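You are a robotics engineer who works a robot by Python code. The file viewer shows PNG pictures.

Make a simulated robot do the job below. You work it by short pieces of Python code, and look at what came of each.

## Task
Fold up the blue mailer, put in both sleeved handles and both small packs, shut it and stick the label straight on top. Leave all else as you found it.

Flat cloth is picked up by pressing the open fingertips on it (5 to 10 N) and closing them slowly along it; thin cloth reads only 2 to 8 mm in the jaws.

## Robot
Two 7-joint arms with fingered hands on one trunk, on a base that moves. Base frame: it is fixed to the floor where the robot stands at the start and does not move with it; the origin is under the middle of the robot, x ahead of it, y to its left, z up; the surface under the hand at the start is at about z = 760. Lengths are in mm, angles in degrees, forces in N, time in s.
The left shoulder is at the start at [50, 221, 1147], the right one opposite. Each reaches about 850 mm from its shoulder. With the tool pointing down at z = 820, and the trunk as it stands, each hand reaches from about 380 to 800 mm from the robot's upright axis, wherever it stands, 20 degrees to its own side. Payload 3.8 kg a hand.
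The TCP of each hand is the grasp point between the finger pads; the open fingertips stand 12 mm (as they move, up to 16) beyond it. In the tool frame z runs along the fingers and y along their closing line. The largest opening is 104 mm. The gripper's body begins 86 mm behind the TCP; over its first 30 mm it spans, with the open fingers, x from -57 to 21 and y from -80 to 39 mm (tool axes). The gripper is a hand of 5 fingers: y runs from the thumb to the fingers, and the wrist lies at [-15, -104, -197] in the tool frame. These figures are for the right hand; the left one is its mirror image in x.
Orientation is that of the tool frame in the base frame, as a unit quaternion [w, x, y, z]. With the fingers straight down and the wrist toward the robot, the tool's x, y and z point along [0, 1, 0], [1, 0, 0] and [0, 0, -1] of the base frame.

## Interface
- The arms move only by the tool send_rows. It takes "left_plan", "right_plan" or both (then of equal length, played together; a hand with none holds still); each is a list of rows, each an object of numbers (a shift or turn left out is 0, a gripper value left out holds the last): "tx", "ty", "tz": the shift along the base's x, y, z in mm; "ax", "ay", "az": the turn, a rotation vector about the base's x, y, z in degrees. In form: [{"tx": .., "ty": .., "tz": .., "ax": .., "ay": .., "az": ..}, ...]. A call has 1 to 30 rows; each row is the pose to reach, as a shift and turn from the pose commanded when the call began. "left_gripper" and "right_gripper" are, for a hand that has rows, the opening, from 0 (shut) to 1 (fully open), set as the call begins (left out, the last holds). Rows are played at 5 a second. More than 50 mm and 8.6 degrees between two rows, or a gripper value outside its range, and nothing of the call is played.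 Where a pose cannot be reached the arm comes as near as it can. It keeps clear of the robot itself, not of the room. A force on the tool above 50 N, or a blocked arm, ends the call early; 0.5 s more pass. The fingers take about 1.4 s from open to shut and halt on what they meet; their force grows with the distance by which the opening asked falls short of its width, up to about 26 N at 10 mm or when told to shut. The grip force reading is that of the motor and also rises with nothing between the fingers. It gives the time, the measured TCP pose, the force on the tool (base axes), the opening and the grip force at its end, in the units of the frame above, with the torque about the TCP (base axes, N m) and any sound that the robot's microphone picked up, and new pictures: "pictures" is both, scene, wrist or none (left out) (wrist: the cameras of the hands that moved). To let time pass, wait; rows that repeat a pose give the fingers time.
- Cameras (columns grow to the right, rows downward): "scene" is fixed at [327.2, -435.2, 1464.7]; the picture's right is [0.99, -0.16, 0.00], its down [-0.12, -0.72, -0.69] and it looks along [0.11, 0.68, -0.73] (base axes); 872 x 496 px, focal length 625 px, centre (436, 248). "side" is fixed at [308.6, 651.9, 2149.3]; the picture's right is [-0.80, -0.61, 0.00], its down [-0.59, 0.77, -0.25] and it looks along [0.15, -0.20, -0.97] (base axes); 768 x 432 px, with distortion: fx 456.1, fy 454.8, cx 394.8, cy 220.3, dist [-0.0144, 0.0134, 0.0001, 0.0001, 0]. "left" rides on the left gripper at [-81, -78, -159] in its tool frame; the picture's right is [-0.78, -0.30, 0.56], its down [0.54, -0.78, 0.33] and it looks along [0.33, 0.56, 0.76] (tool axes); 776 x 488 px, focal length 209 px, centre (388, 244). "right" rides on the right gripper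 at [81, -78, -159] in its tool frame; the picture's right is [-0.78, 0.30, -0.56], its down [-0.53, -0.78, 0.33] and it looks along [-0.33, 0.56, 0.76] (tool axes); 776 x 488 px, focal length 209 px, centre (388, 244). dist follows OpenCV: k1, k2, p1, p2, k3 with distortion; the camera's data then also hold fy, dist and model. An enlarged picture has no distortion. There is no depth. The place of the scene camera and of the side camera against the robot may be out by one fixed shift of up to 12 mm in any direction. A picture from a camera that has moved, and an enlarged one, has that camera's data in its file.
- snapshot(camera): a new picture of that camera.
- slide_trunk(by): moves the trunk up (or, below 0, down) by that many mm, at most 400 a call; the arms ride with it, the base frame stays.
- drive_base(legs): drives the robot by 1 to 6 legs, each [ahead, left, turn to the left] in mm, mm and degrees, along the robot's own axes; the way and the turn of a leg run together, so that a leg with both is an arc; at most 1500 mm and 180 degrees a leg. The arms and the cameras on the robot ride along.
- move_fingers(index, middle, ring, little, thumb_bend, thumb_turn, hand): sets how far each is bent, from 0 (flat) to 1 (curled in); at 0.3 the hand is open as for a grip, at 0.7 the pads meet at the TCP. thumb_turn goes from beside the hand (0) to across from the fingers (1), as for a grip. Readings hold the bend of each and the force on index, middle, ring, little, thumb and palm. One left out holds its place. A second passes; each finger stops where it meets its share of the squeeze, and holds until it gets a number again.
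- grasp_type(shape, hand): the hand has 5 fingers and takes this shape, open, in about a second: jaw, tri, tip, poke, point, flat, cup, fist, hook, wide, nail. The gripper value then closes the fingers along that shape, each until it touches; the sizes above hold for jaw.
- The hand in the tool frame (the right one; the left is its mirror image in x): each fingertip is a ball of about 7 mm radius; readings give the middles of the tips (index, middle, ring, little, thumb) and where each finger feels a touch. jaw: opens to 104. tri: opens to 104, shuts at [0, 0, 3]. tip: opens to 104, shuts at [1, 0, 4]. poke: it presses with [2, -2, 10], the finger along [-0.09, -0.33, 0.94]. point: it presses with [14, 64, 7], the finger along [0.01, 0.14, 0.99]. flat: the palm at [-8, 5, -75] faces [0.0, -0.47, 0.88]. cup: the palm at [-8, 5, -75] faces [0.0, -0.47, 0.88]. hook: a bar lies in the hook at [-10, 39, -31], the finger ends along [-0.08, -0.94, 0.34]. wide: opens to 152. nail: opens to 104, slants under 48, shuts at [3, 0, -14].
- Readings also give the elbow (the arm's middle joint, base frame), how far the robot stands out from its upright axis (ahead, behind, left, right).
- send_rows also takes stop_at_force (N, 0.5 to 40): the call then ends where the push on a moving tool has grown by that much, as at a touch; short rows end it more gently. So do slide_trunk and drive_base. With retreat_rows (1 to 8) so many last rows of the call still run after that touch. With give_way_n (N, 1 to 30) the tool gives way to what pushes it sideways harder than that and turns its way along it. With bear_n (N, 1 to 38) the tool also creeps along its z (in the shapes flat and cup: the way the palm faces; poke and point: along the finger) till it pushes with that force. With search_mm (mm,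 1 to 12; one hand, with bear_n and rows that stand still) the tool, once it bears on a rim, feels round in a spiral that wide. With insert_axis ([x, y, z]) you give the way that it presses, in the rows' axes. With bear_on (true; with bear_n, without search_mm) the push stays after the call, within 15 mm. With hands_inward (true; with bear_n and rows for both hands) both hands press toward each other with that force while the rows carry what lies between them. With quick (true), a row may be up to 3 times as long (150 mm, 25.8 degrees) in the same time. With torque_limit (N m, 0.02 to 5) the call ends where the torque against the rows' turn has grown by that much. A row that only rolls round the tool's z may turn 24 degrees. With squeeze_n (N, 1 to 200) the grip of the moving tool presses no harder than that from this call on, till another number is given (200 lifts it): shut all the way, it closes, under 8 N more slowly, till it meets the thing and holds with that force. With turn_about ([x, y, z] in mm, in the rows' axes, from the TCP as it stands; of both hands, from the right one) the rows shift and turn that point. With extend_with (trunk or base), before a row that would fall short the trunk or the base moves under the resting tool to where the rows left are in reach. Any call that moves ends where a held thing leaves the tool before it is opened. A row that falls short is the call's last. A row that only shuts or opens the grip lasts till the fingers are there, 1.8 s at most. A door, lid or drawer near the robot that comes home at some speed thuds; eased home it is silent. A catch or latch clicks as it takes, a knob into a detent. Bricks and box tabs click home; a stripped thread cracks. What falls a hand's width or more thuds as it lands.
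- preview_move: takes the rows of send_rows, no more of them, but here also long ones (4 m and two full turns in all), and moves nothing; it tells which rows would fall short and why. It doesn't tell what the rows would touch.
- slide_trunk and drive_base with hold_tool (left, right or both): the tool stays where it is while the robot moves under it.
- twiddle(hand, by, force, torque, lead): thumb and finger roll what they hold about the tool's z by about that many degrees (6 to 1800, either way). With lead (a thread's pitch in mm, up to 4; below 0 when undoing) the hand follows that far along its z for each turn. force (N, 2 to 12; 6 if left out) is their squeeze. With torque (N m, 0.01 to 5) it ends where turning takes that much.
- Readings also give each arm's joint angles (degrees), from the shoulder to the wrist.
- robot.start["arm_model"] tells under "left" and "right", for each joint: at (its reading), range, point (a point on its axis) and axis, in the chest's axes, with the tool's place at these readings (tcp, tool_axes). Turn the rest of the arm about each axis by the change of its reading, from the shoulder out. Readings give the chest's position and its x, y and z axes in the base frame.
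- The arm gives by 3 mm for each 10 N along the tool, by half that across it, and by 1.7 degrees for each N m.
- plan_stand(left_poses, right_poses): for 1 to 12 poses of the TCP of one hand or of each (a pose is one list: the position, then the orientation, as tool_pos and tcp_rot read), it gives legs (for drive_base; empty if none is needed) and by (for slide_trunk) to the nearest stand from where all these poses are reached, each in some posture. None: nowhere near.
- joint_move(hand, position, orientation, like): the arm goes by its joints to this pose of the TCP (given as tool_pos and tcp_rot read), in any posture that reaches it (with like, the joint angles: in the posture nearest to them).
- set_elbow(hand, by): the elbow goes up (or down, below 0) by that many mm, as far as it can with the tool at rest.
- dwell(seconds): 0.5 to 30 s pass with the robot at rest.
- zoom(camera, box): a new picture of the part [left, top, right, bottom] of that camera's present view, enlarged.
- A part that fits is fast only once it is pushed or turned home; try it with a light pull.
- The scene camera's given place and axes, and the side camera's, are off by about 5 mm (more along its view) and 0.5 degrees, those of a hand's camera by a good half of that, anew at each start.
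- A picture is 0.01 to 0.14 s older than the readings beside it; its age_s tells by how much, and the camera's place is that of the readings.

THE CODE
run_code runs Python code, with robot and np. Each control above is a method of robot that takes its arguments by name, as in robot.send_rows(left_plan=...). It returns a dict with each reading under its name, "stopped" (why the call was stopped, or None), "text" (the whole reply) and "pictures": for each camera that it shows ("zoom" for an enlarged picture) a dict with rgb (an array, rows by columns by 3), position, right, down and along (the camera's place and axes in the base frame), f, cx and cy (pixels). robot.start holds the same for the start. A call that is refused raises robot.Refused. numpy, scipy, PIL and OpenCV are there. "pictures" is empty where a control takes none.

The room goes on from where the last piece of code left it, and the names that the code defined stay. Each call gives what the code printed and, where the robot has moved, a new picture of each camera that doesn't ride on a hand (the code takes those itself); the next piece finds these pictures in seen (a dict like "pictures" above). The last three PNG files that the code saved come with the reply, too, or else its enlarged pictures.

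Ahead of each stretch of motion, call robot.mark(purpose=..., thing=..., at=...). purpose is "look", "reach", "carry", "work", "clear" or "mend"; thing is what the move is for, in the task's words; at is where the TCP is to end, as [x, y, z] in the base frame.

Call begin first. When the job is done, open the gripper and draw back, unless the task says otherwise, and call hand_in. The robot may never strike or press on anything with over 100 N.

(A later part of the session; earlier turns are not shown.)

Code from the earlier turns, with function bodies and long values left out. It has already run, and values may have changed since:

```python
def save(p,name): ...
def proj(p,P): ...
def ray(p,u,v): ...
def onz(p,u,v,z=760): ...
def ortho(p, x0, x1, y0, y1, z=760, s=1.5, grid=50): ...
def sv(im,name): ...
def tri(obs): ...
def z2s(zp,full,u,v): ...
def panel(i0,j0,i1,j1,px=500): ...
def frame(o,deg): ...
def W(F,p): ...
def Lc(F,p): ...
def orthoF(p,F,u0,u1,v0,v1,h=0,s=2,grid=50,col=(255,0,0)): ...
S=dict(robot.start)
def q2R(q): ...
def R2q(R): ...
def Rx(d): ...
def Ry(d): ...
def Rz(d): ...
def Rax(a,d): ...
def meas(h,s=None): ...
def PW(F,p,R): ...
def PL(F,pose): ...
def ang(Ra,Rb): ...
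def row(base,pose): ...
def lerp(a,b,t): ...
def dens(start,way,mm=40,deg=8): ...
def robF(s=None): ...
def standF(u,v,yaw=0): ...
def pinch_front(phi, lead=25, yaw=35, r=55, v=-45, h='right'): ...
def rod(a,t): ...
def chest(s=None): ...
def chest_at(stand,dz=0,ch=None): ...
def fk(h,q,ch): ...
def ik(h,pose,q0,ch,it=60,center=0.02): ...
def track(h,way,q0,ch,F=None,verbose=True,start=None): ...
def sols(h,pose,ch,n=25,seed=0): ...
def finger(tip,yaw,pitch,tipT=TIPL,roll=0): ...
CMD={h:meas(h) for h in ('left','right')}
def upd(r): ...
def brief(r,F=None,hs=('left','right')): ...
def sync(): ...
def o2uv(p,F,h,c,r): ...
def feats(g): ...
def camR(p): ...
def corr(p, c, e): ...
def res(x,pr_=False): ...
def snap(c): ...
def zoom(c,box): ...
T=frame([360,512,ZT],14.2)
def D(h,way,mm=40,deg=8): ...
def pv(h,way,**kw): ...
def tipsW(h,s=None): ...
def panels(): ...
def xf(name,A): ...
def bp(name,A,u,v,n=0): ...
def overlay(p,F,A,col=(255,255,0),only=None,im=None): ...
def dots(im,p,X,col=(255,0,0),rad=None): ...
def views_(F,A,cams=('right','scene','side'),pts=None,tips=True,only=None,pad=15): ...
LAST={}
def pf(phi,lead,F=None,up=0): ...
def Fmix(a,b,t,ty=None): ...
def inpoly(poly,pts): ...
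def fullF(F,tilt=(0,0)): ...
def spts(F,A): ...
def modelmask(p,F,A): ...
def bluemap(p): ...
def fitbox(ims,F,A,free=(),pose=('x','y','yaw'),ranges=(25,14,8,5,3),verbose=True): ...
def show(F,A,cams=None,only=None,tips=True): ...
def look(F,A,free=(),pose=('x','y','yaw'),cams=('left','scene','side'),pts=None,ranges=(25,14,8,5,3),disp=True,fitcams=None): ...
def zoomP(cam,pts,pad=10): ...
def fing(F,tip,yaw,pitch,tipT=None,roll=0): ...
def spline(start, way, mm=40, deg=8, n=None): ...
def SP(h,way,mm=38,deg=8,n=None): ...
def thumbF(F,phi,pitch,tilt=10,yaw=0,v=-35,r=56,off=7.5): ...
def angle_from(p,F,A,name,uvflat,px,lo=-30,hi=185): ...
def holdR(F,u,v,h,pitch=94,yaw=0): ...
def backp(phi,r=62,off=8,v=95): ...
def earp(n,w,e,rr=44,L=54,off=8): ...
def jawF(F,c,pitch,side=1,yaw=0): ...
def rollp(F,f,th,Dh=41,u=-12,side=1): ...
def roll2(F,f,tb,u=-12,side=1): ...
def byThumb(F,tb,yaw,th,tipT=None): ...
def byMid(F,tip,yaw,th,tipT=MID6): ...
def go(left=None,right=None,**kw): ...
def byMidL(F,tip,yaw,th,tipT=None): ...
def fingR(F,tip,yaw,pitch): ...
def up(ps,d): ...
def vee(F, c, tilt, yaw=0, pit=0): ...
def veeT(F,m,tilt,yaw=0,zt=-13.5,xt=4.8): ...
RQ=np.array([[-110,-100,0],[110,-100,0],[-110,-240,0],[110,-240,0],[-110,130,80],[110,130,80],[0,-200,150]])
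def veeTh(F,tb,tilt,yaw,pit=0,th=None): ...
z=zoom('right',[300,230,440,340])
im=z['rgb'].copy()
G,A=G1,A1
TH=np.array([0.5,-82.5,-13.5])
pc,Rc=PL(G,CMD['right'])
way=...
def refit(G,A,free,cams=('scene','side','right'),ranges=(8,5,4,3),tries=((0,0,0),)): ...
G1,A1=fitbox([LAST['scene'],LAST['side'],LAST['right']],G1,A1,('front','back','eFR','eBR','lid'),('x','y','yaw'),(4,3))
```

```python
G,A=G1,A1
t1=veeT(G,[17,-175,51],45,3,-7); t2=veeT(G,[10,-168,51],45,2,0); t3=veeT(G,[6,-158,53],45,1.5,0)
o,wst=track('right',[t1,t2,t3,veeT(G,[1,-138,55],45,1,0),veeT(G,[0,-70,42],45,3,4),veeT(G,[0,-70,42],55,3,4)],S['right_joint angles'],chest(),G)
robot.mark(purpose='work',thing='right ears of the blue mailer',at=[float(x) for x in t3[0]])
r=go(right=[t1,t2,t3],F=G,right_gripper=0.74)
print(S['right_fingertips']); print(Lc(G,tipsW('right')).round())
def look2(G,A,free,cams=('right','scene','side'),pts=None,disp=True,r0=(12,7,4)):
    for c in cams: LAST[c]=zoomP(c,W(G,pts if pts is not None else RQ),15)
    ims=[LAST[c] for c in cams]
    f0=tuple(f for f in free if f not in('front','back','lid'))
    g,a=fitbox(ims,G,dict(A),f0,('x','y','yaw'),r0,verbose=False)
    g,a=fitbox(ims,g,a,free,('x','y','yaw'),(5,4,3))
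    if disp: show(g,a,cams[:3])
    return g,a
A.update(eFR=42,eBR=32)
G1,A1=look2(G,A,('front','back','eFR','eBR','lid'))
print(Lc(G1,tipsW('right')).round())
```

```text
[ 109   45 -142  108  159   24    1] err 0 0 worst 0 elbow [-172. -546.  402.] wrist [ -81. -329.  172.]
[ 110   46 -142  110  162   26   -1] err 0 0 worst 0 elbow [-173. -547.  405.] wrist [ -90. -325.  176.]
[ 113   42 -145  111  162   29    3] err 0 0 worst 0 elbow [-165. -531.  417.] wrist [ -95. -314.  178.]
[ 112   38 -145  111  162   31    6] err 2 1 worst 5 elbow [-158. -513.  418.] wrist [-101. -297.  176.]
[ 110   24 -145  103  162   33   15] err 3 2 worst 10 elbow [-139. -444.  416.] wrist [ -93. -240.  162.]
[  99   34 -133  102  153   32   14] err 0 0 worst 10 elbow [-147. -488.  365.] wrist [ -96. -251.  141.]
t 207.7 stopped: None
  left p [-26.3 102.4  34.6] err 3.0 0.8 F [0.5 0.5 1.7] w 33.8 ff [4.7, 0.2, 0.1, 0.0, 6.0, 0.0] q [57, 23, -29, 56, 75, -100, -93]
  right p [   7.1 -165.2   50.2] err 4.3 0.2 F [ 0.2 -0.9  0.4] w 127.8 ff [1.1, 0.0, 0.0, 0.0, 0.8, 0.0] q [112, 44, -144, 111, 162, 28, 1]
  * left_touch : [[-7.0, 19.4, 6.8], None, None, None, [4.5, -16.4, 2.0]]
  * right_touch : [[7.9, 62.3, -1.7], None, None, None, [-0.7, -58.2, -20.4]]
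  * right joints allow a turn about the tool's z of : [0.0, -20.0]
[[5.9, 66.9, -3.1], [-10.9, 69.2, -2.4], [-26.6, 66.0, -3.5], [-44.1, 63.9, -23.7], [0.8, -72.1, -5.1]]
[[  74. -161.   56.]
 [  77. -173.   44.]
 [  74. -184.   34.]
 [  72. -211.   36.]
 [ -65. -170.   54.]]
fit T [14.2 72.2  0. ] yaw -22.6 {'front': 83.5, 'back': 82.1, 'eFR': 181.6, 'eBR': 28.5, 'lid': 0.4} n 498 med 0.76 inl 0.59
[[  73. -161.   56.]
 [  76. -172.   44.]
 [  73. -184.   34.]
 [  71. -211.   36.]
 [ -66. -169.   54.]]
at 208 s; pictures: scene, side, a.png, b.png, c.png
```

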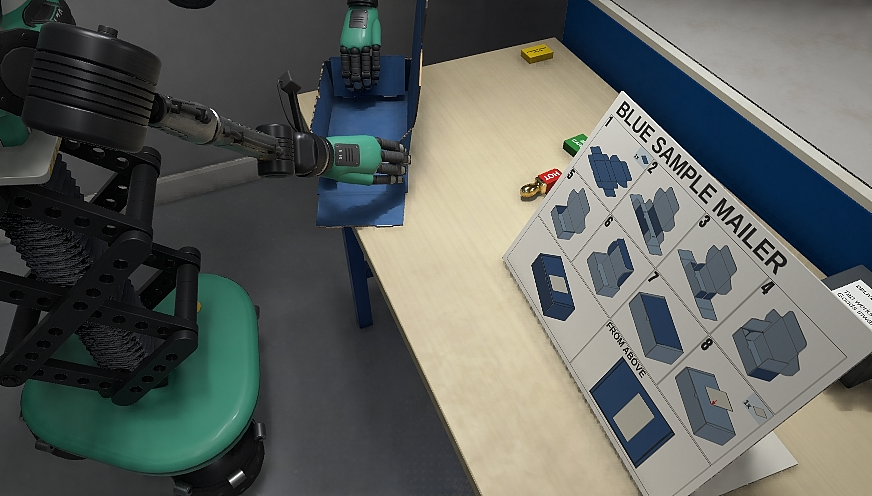

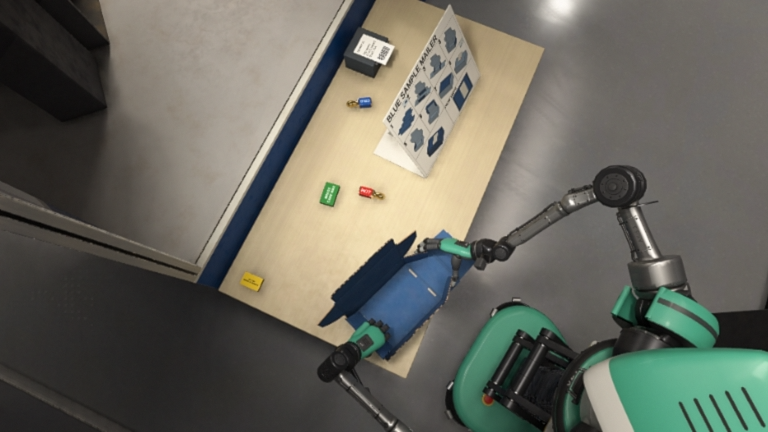

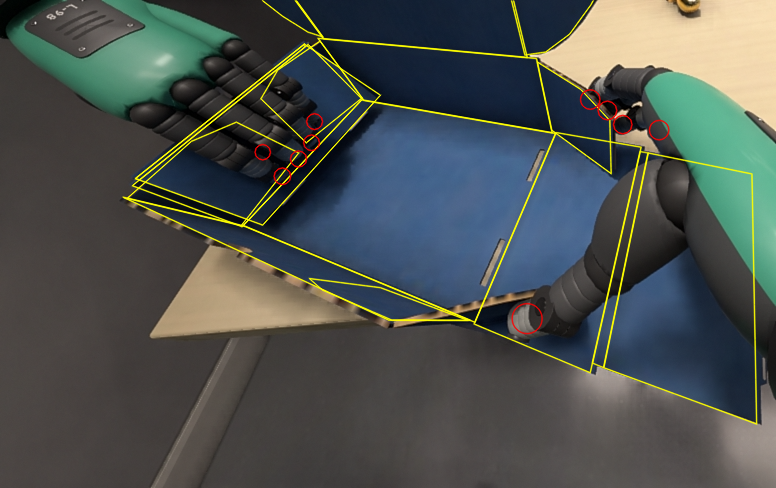

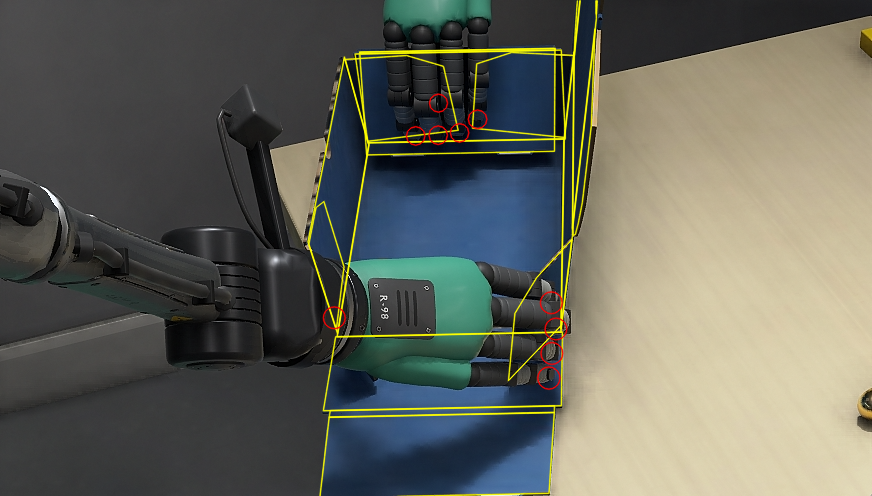

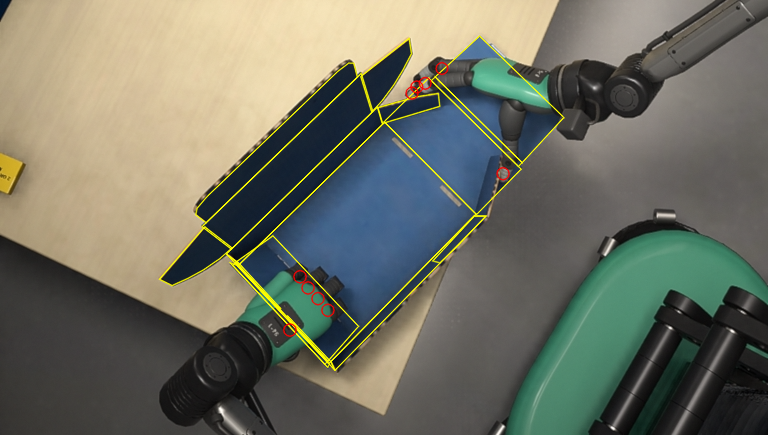

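```python
G=G1; A=dict(A1); A['eFR']=32
t1=veeT(G,[3,-150,55],48,2,-1); t2=veeT(G,[1,-141,57],52,2,-1); t3=veeT(G,[0,-135,58],52,2,-1)
o,wst=track('right',[t1,t2,t3],S['right_joint angles'],chest(),G)
r=go(right=[t1,t2,t3,t3],F=G,right_gripper=0.78)
print(S['right_fingertips']); print(Lc(G,tipsW('right')).round())
A.update(eFR=55,eBR=55)
G1,A1=look2(G,A,('front','back','eFR','eBR','lid'))
print(Lc(G1,tipsW('right')).round())
```

```text
[ 107   45 -139  110  159   27    1] err 0 0 worst 0 elbow [-174. -543.  394.] wrist [ -97. -313.  172.]
[ 100   48 -132  109  155   26    3] err 0 0 worst 0 elbow [-179. -552.  372.] wrist [ -99. -311.  162.]
[ 100   48 -131  109  157   26    1] err 0 0 worst 0 elbow [-178. -550.  370.] wrist [-100. -305.  163.]
t 210.2 stopped: None
  left p [-25.9 104.   34.5] err 3.2 0.7 F [-0.2  1.2  3. ] w 32.6 ff [4.6, 0.2, 0.1, 0.1, 7.0, 0.1] q [57, 23, -29, 57, 75, -100, -92]
  right p [   0.3 -140.6   53.1] err 3.6 0.2 F [ 0.3 -1.3 -0.3] w 134.1 ff [0.8, 0.0, 0.1, 0.1, 0.6, 0.1] q [104, 46, -136, 110, 153, 27, 7]
  * left_touch : [[-7.3, 18.7, 5.3], None, None, None, [3.0, -16.3, 2.2]]
  * right_touch : [[10.2, 69.1, -2.4], None, None, None, [-1.5, -48.0, -31.8]]
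  * right joints allow a turn about the tool's z of : [10.0, -20.0]
[[6.0, 72.1, -5.6], [-11.2, 67.3, -0.3], [-27.1, 66.5, -3.8], [-42.7, 64.0, -23.9], [-0.2, -75.8, -6.8]]
[[  72. -139.   61.]
 [  68. -145.   45.]
 [  67. -158.   34.]
 [  66. -183.   34.]
 [ -75. -149.   57.]]
fit T [19.8 72.1  0. ] yaw -18.7 {'front': 83.6, 'back': 81.7, 'eFR': 127.5, 'eBR': 60.2, 'lid': 1.0} n 500 med 0.75 inl 0.64
[[  57. -145.   61.]
 [  52. -151.   45.]
 [  51. -164.   34.]
 [  48. -189.   34.]
 [ -91. -145.   57.]]
at 210 s; pictures: scene, side, a.png, b.png, c.png
```

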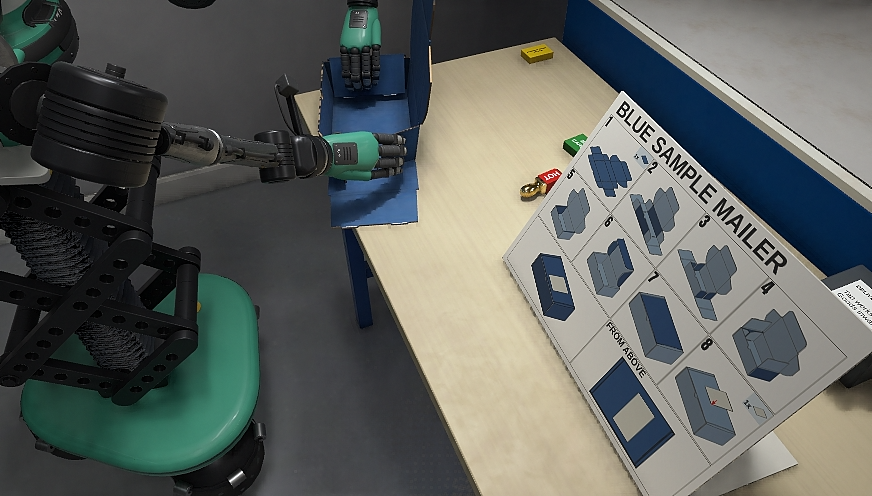

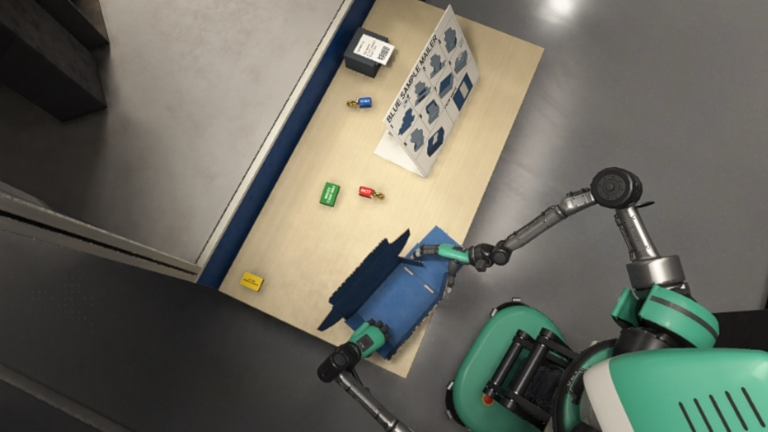

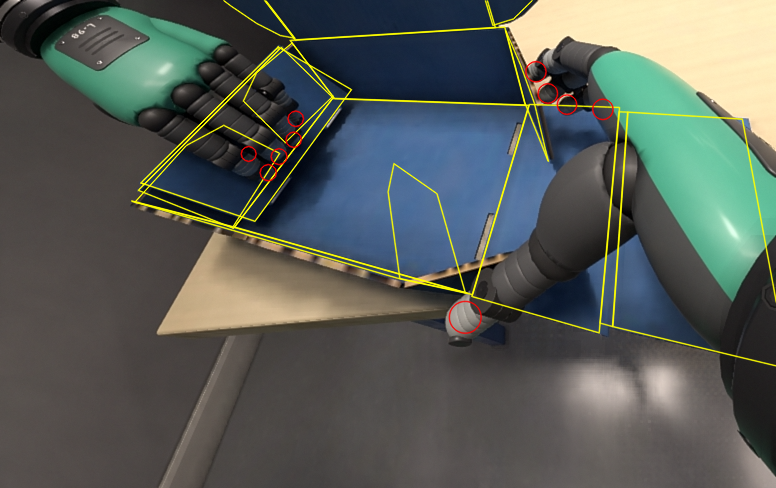

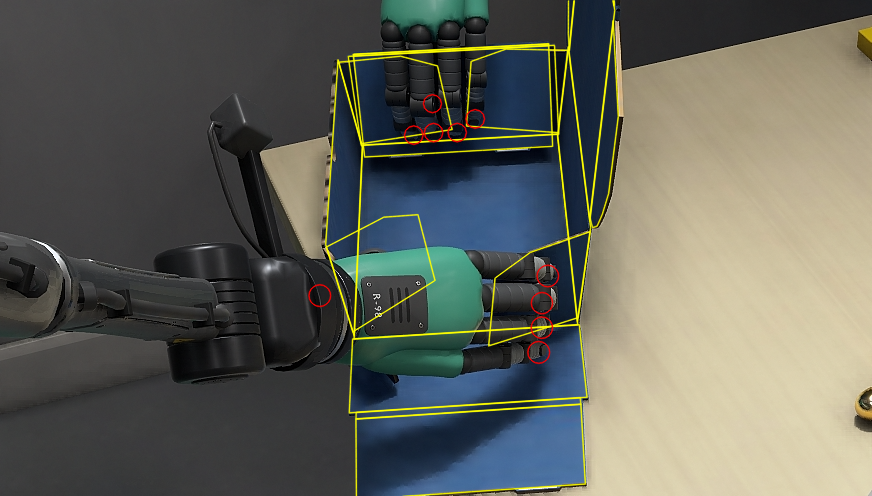

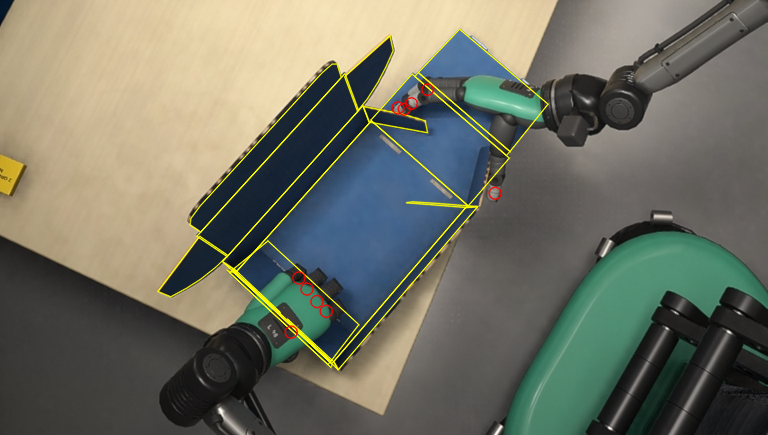

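```python
G=G1; A=dict(A1); A['eFR']=32
def cube(c,d): return np.array([[c[0]+a*d,c[1]+b*d,c[2]+e*d] for a in(-1,1) for b in(-1,1) for e in (-1,1)])
z=zoomP('scene',W(G,np.array([[-95,125,95],[-95,125,45],[95,125,95],[95,125,45]])),3); sv(z['rgb'],'a.png')
z=zoomP('side',W(G,np.array([[-100,140,80],[-100,60,0],[100,140,80],[100,60,0]])),3); sv(z['rgb'],'b.png')
z=zoomP('left',W(G,cube([-65,112,55],28)),3); sv(z['rgb'],'c.png')
```

```text
at 212 s; pictures: a.png, b.png, c.png
```

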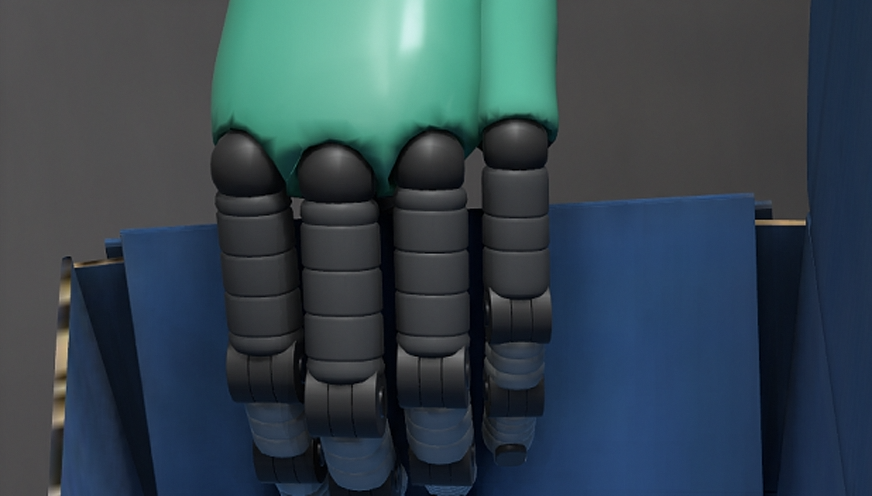

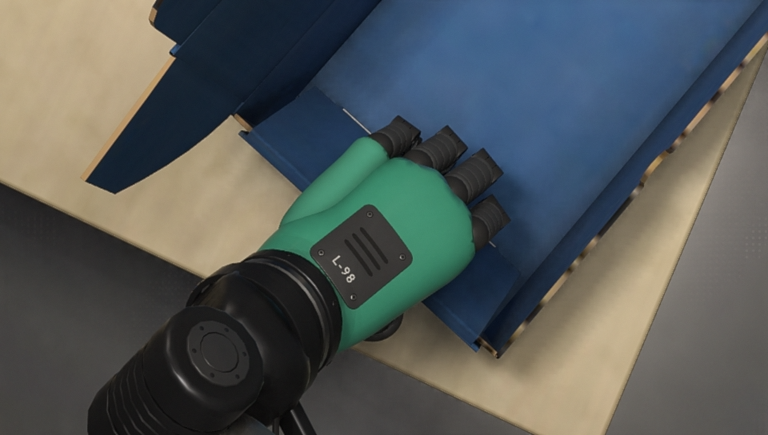

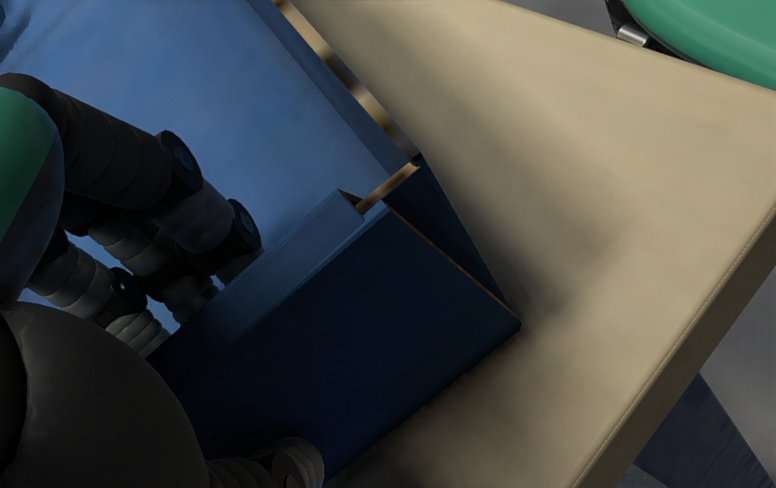

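```python
pc,Rc=PL(G,CMD['left']); pm,Rm=PL(G,meas('left')); print(pc.round(1),pm.round(1)); print(Rc.round(2)); print(Lc(G,tipsW('left')).round(1))
tL=jawF(G,[-21,111,35],90,1)
print(PL(G,tL)[1].round(2))
o,wst=track('left',[tL],S['left_joint angles'],chest(),G)
robot.mark(purpose='work',thing='left inner wall of the blue mailer',at=[float(x) for x in tL[0]])
L0=CMD['left']
r=go(left=[lerp(L0,tL,s) for s in (0.3,0.6,0.85,1,1)],F=G,left_gripper=0.08,squeeze_n=16)
print(S['left_fingertips']); print(Lc(G,tipsW('left')).round(1))
A.update(topL=65,inL=95)
G1,A1=look2(G,A,('front','back','lid'))
print(Lc(G1,tipsW('left')).round(1)); print(Lc(G1,tipsW('right')).round(1))
```

```text
[-23.3 102.6  37.4] [-24.1 103.8  34.5]
[[ 0.99 -0.16 -0.01]
 [-0.16 -0.99 -0.04]
 [ 0.    0.04 -1.  ]]
[[-33.1  81.2  31.8]
 [-18.1  80.3  33.6]
 [ -0.3  77.6  34.2]
 [ 14.2  74.4  46.8]
 [-18.8 124.7  31.8]]
[[ 1.  0.  0.]
 [ 0. -1.  0.]
 [ 0.  0. -1.]]
[ 54  27 -31  62  77 -93 -84] err 0 0 worst 0 elbow [-335.  214.  217.] wrist [ -6. 216. 232.]
t 213.6 stopped: None
  left p [-22.7 110.2  33.7] err 2.3 0.6 F [ 0.  -0.1  4.9] w 28.4 ff [8.5, 2.8, 1.7, 0.1, 12.2, 0.1] q [53, 25, -27, 63, 74, -96, -84]
  right p [ -14.9 -142.5   53.1] err 4.0 0.3 F [-0.4 -1.4  0.5] w 116.7 ff [0.7, 0.1, 0.0, 0.1, 0.1, 0.0] q [104, 46, -136, 110, 153, 27, 7]
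  * left_touch : [[-7.2, 16.2, 5.1], [10.3, 16.2, 4.5], [27.7, 15.0, 2.2], None, [5.9, -14.2, 1.2]]
  * right_touch : [[8.4, 58.6, 5.3], None, None, None, None]
  * left joints allow a turn about the tool's z of : [50.0, -250.0]
[[-6.4, 20.8, 3.0], [10.1, 21.4, 3.2], [26.8, 20.7, 0.1], [42.0, 22.1, -11.9], [5.8, -19.0, 2.0]]
[[-29.3  89.5  30.6]
 [-12.8  88.7  30.4]
 [  3.9  89.2  33.6]
 [ 19.1  87.6  45.6]
 [-16.7 129.1  31.8]]
fit T [24.4 75.3  0. ] yaw -19.1 {'front': 84.2, 'back': 81.7, 'lid': 1.2} n 588 med 0.76 inl 0.61
[[-3.310e+01  8.480e+01  3.060e+01]
 [-1.660e+01  8.410e+01  3.040e+01]
 [ 1.000e-01  8.470e+01  3.360e+01]
 [ 1.520e+01  8.320e+01  4.560e+01]
 [-2.080e+01  1.245e+02  3.180e+01]]
[[  43.9 -144.1   56.4]
 [  48.6 -155.4   44.9]
 [  47.9 -167.4   33.8]
 [  42.9 -192.5   33.1]
 [ -83.4 -148.2   55. ]]
at 214 s; pictures: scene, side, a.png, b.png, c.png
```

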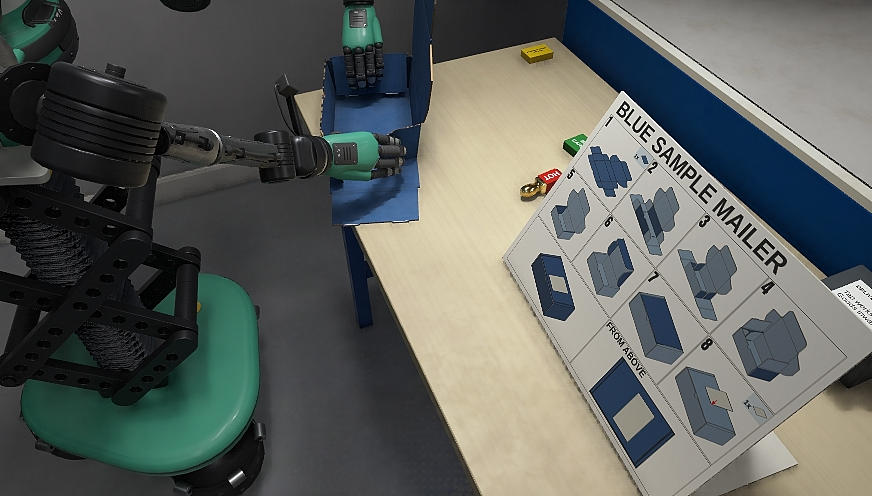

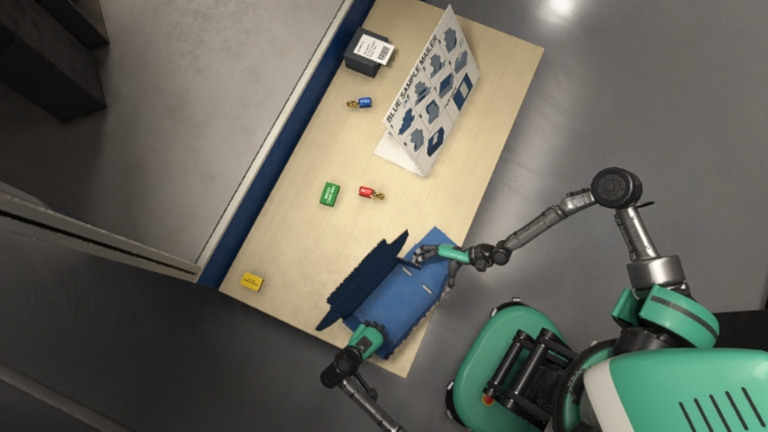

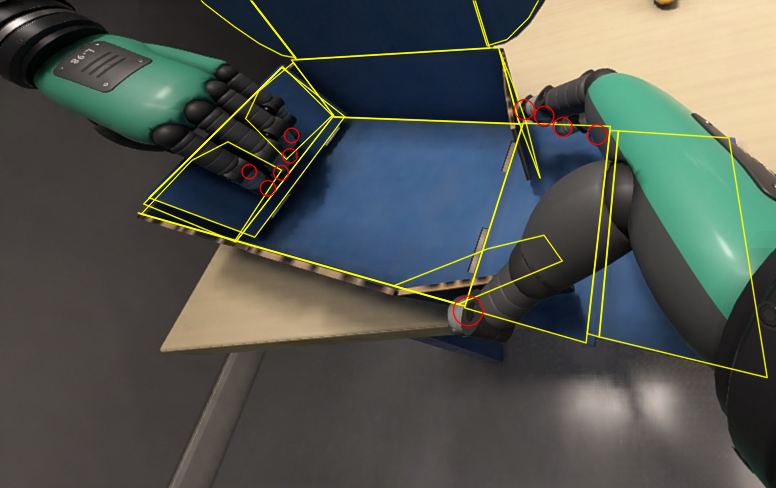

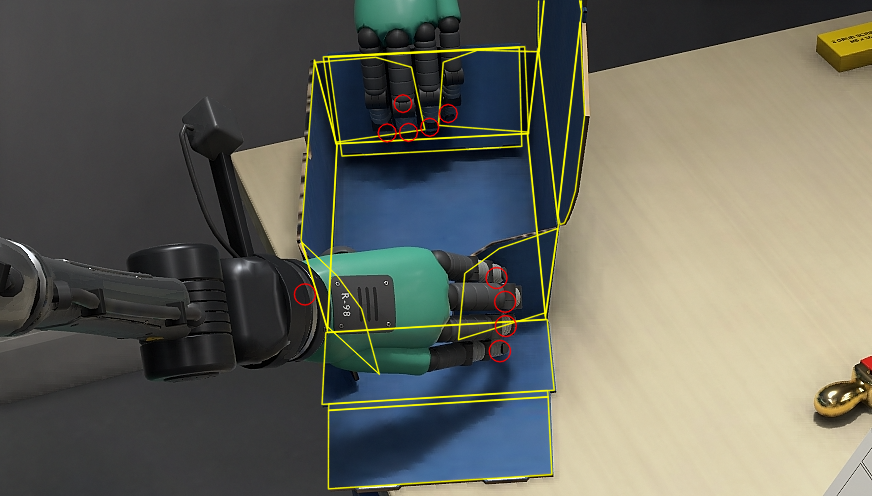

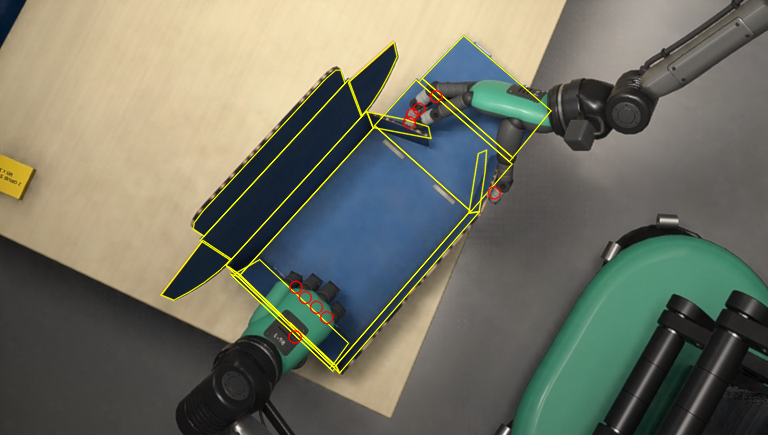

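```python
G=G1; A=dict(A1)
t1=veeT(G,[-9,-153,52],48,1); t2=veeT(G,[-4,-150,46],45,0.5); t3=veeT(G,[-4,-143,44],45,0.5)
o,wst=track('right',[t1,t2,t3,veeT(G,[-4,-118,38],45,0.5)],S['right_joint angles'],chest(),G)
robot.mark(purpose='reach',thing='right corners of the long walls of the blue mailer',at=[float(x) for x in t3[0]])
r=go(right=[lerp(CMD['right'],t1,0.6),t1,t2,t3],F=G,right_gripper=1.0)
r=upd(robot.move_fingers(index=0.0,middle=0.02,ring=0.08,hand='right')); brief(r,G)
print(S['right_fingertips'],S['right_bend'])
A.update(eFR=58,eBR=58)
G1,A1=look2(G,A,('front','back','lid'))
print(Lc(G1,tipsW('left')).round(1)); print(Lc(G1,tipsW('right')).round(1))
```

```text
[ 104   43 -137  106  156   24    4] err 0 0 worst 0 elbow [-208. -526.  384.] wrist [-112. -305.  160.]
[ 106   39 -139  105  161   25    1] err 0 0 worst 0 elbow [-200. -510.  393.] wrist [-108. -295.  162.]
[ 105   38 -139  104  162   26    1] err 0 0 worst 0 elbow [-197. -504.  392.] wrist [-108. -288.  160.]
[ 107   31 -142  102  162   29    7] err 0 0 worst 0 elbow [-184. -470.  398.] wrist [-108. -263.  154.]
t 215.0 stopped: None
  left p [-26.2 105.8  33.8] err 1.8 0.8 F [0.8 0.4 4.2] w 28.0 ff [8.1, 2.3, 1.2, 0.1, 12.4, 0.0] q [53, 25, -27, 62, 74, -96, -84]
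  right p [  -4.  -140.1   31.4] err 3.4 0.5 F [ 0.4 -1.3  0.1] w 152.1 ff [0.2, 0.1, 0.0, 0.0, 0.7, 0.0] q [106, 38, -140, 104, 160, 25, 4]
  * left_touch : [[-7.0, 15.7, 4.7], [10.5, 16.3, 5.7], [27.3, 13.6, 1.6], None, [6.0, -14.3, 2.1]]
  * right_touch : [None, None, None, None, [-1.6, -36.1, -48.5]]
  * right joints allow a turn about the tool's z of : [0.0, -20.0]
t 216.3 stopped: None
  left p [-25.3 107.5  33.8] err 1.7 0.8 F [1.4 0.5 4.5] w 28.0 ff [8.3, 2.4, 1.1, 0.0, 12.1, 0.0] q [53, 25, -27, 62, 74, -96, -84]
  right p [  -4.  -139.8   31.5] err 3.2 0.5 F [-0.  -1.1  0.1] w 162.7 ff [0.1, 0.0, 0.0, 0.1, 0.5, 0.0] q [106, 38, -140, 104, 160, 25, 4]
  * left_mean force : [1.01, 0.12, 4.61]
  * left_touch : [[-7.5, 16.5, 5.0], [10.3, 15.5, 5.3], [26.8, 14.2, 1.5], None, [4.0, -13.8, 3.0]]
  * right_mean force : [-0.2, -0.4, 0.22]
  * right_touch : [None, None, None, None, [-1.8, -36.7, -49.0]]
[[11.4, 93.4, -22.4], [-10.9, 83.2, -6.8], [-29.7, 82.1, -10.8], [-45.0, 76.8, -37.0], [-3.2, -84.2, -17.5]] [0.04, 0.16, 0.14, 0.0, 0.0, 1.0]
fit T [27.3 75.4  0. ] yaw -17.9 {'front': 83.7, 'back': 82.4, 'lid': 0.5} n 468 med 0.73 inl 0.62
[[-32.8  86.3  30.7]
 [-16.1  87.3  30.7]
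 [ -0.2  87.4  32.5]
 [ 15.5  83.7  45.6]
 [-21.1 125.6  31.5]]
[[  83.7 -149.    55.3]
 [  73.5 -153.6   28.5]
 [  72.3 -169.7   17.9]
 [  66.9 -199.    25.5]
 [ -93.9 -155.    41.6]]
at 216 s; pictures: scene, side, a.png, b.png, c.png
```

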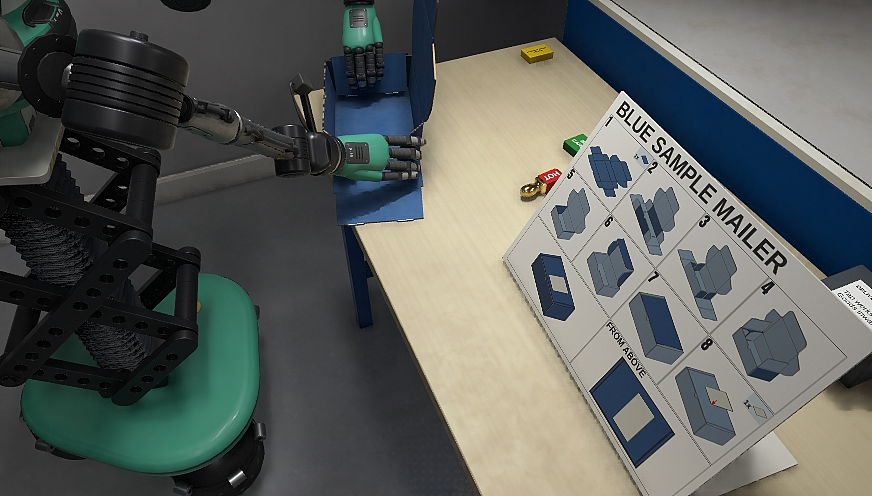

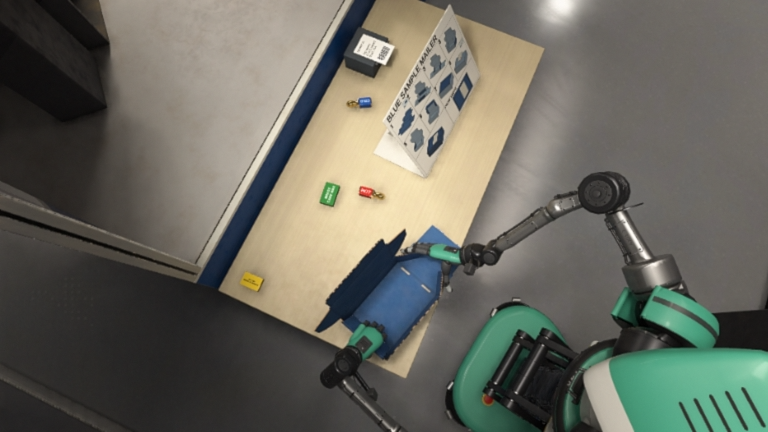

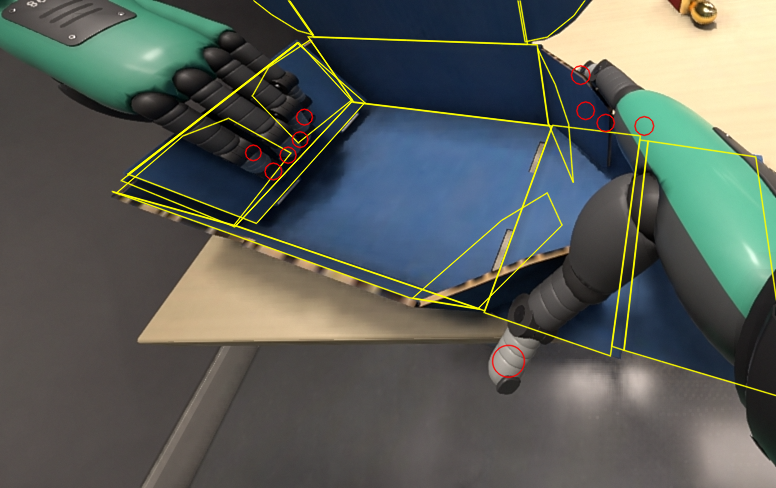

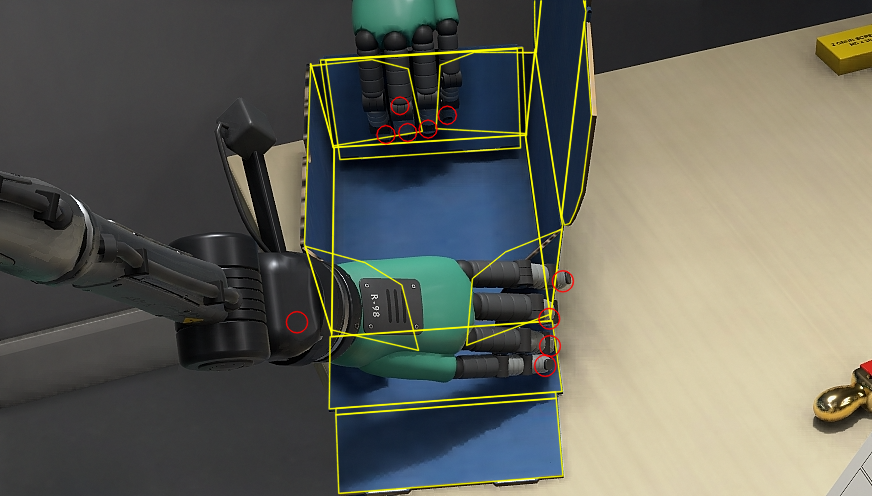

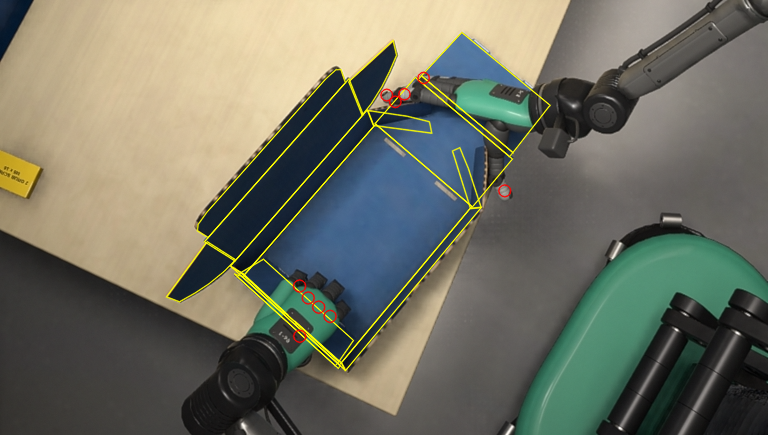

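```python
G=G1; A=dict(A1)
def shiftPose(pose,F,d=(0,0,0),R=None,about=None):
    p,Rm=PL(F,pose); R=np.eye(3) if R is None else R
    c=p if about is None else np.array(about,float)
    return PW(F,c+R@(p-c)+np.array(d,float),R@Rm)
tp=Lc(G,tipsW('right')); thb=tp[4]
tgt=shiftPose(CMD['right'],G,np.array([-89,-121.5,43.5])-thb,Rz(-1.0)@Ry(1.0),thb)
o,wst=track('right',[tgt],S['right_joint angles'],chest(),G)
robot.mark(purpose='work',thing='long walls of the blue mailer',at=[float(x) for x in tgt[0]])
R0_=CMD['right']
r=go(right=[lerp(R0_,tgt,s) for s in (0.35,0.65,0.85,1.0)],F=G,stop_at_force=5)
print(S['right_fingertips'],S['right_bend'])
G1,A1=look2(G,A,('front','back','lid'))
print(Lc(G1,tipsW('left')).round(1)); print(Lc(G1,tipsW('right')).round(1))
p,R=PL(G1,meas('right')); print([None if t is None else (p+R@np.array(t)).round(1) for t in S['right_touch']])
```

```text
[ 110   27 -145  101  162   29   14] err 1 1 worst 2 elbow [-192. -450.  413.] wrist [-111. -255.  160.]
t 218.1 stopped: None
  left p [-26.2 107.7  33.8] err 2.3 0.8 F [0.1 3.7 4.7] w 27.0 ff [6.7, 1.7, 0.3, 0.0, 12.4, 0.1] q [53, 25, -28, 62, 73, -95, -85]
  right p [  -5.2 -110.6   31.3] err 4.9 0.4 F [-0.5 -4.8  0.1] w 166.4 ff [1.2, 0.0, 0.0, 0.1, 3.0, 0.0] q [108, 30, -142, 102, 164, 27, 8]
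  * left_touch : [[-6.1, 16.7, 5.7], [9.6, 13.7, 5.7], [26.7, 10.5, 1.6], None, [2.0, -14.4, 2.9]]
  * right_touch : [[15.2, 91.5, -22.4], None, None, None, [1.4, -36.5, -53.3]]
  * right joints allow a turn about the tool's z of : [0.0, -30.0]
[[10.7, 95.3, -24.1], [-11.1, 99.0, -13.4], [-32.0, 89.3, -15.0], [-45.0, 76.8, -37.0], [-4.2, -83.7, -17.2]] [0.0, 0.05, 0.08, 0.0, 0.0, 1.0]
fit T [36.7 76.8  0. ] yaw -13.8 {'front': 82.8, 'back': 83.9, 'lid': -0.6} n 552 med 0.92 inl 0.6
[[-35.6  86.3  30.8]
 [-19.   85.5  32.6]
 [ -2.7  86.5  34.9]
 [ 12.3  79.6  45.6]
 [-23.5 125.1  30.9]]
[[  72.7 -132.    54.1]
 [  75.2 -140.    31.1]
 [  63.9 -154.9   17.5]
 [  49.2 -178.4   24. ]
 [-106.3 -120.8   41.9]]
[array([  69.4, -127.3,   56.2]), None, None, None, array([ -60.8, -146.8,   70.5])]
at 218 s; pictures: scene, side, a.png, b.png, c.png
```

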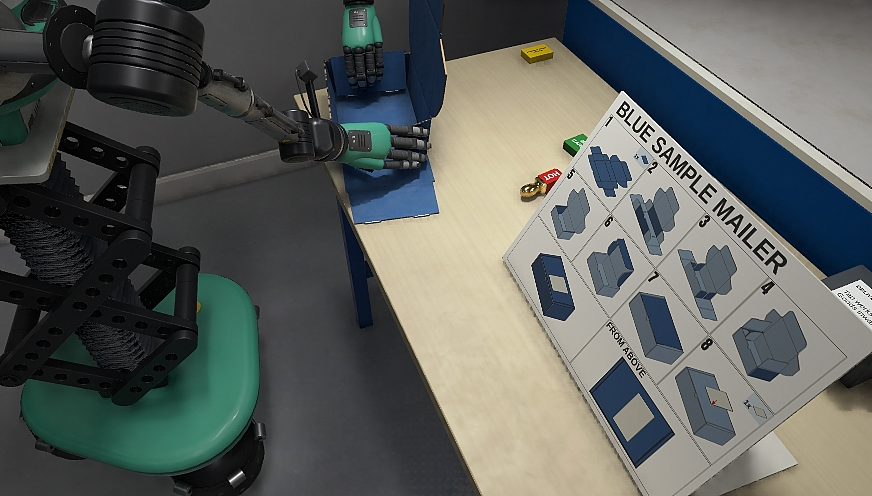

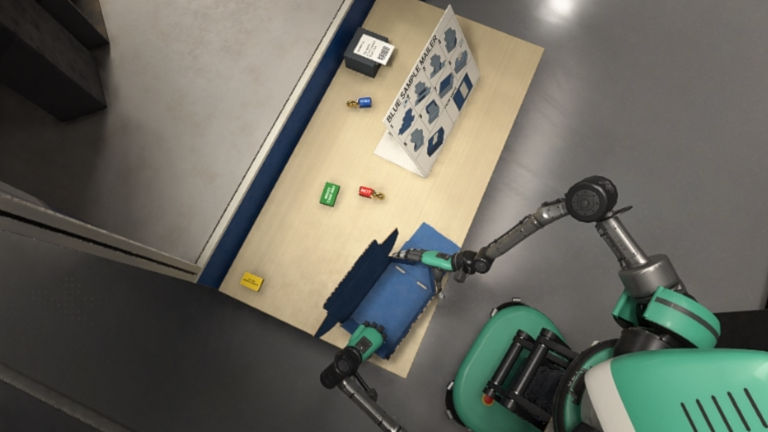

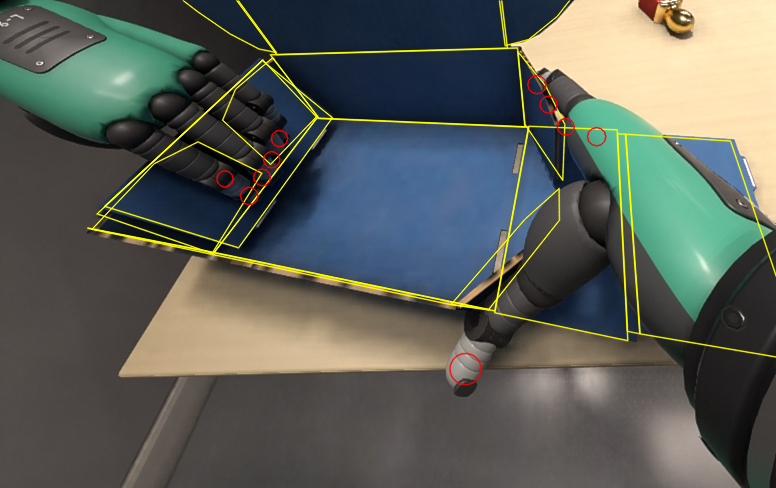

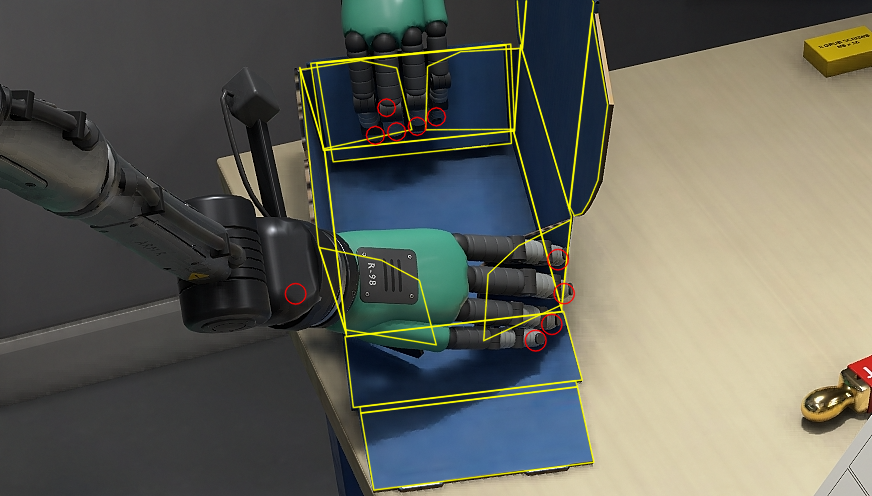

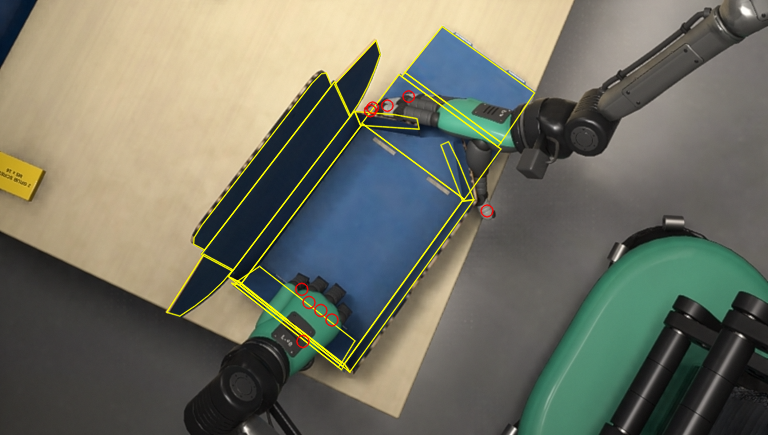

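```python
G=frame(W(G1,np.array([-3,0,0.])),G1['deg']-1.2); A=dict(A1)
t1=veeT(G,[-8,-146,46],48,-1,-10); t2=veeT(G,[-2,-150,47],52,0,2)
t3=veeT(G,[0,-125,47],52,0,4); t4=veeT(G,[0,-98,47],52,0,4); t5=veeT(G,[0,-72,47],52,0,4)
o,wst=track('right',[t1,t2,t3,t4,t5],S['right_joint angles'],chest(),G)
robot.mark(purpose='work',thing='right ears of the blue mailer',at=[float(x) for x in t5[0]])
r=go(right=[lerp(CMD['right'],t1,0.7),t1,t2,t2,t2],F=G,right_gripper=0.44)
print(S['right_fingertips'],S['right_bend'])
A.update(eFR=62,eBR=62)
G1,A1=look2(G,A,('front','back','lid'))
print(Lc(G1,tipsW('right')).round(1))
```

```text
[ 103   40 -136  100  150   20   10] err 0 0 worst 0 elbow [-244. -500.  382.] wrist [-116. -297.  157.]
[  96   47 -127   98  139   14   15] err 0 0 worst 0 elbow [-263. -526.  358.] wrist [-107. -319.  154.]
[  98   42 -129   97  143   16   15] err 0 0 worst 0 elbow [-249. -506.  364.] wrist [-105. -296.  155.]
[  99   37 -131   96  148   19   14] err 0 0 worst 0 elbow [-235. -484.  368.] wrist [-105. -269.  155.]
[ 100   32 -132   95  152   21   13] err 0 0 worst 0 elbow [-225. -461.  371.] wrist [-105. -243.  155.]
t 219.6 stopped: None
  left p [-26.4 103.3  33.5] err 1.6 0.7 F [-0.4  2.4  5.2] w 26.8 ff [8.0, 1.9, 0.3, 0.0, 12.1, 0.0] q [53, 25, -28, 62, 73, -95, -84]
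  right p [  -3.1 -158.1   45.4] err 3.7 0.2 F [ 0.7 -1.1  0.2] w 118.6 ff [0.1, 0.6, 0.0, 0.0, 0.0, 0.0] q [96, 47, -127, 98, 138, 13, 16]
  * left_mean force : [-0.63, 1.26, 4.1]
  * left_touch : [[-5.6, 16.0, 5.6], [9.1, 14.8, 4.7], [27.2, 10.7, 2.1], None, [3.2, -14.2, 1.3]]
  * right_mean force : [0.29, 0.19, 0.03]
  * right_touch : [None, [-6.7, 43.8, 11.8], None, None, None]
  * right joints allow a turn about the tool's z of : [20.0, 0.0]
[[5.7, 72.5, -8.0], [-10.5, 43.7, 3.2], [-28.3, 56.1, -0.8], [-42.8, 54.6, -17.9], [0.2, -71.6, -5.8]] [0.22, 0.41, 0.33, 0.33, 0.0, 1.0]
fit T [35.8 75.3  0. ] yaw -12.7 {'front': 83.9, 'back': 82.1, 'lid': 1.3} n 537 med 0.74 inl 0.6
[[  60.3 -162.    54.5]
 [  31.4 -161.9   35. ]
 [  43.2 -176.5   23.4]
 [  40.7 -198.8   22.5]
 [ -83.7 -157.6   49.4]]
at 220 s; pictures: scene, side, a.png, b.png, c.png
```

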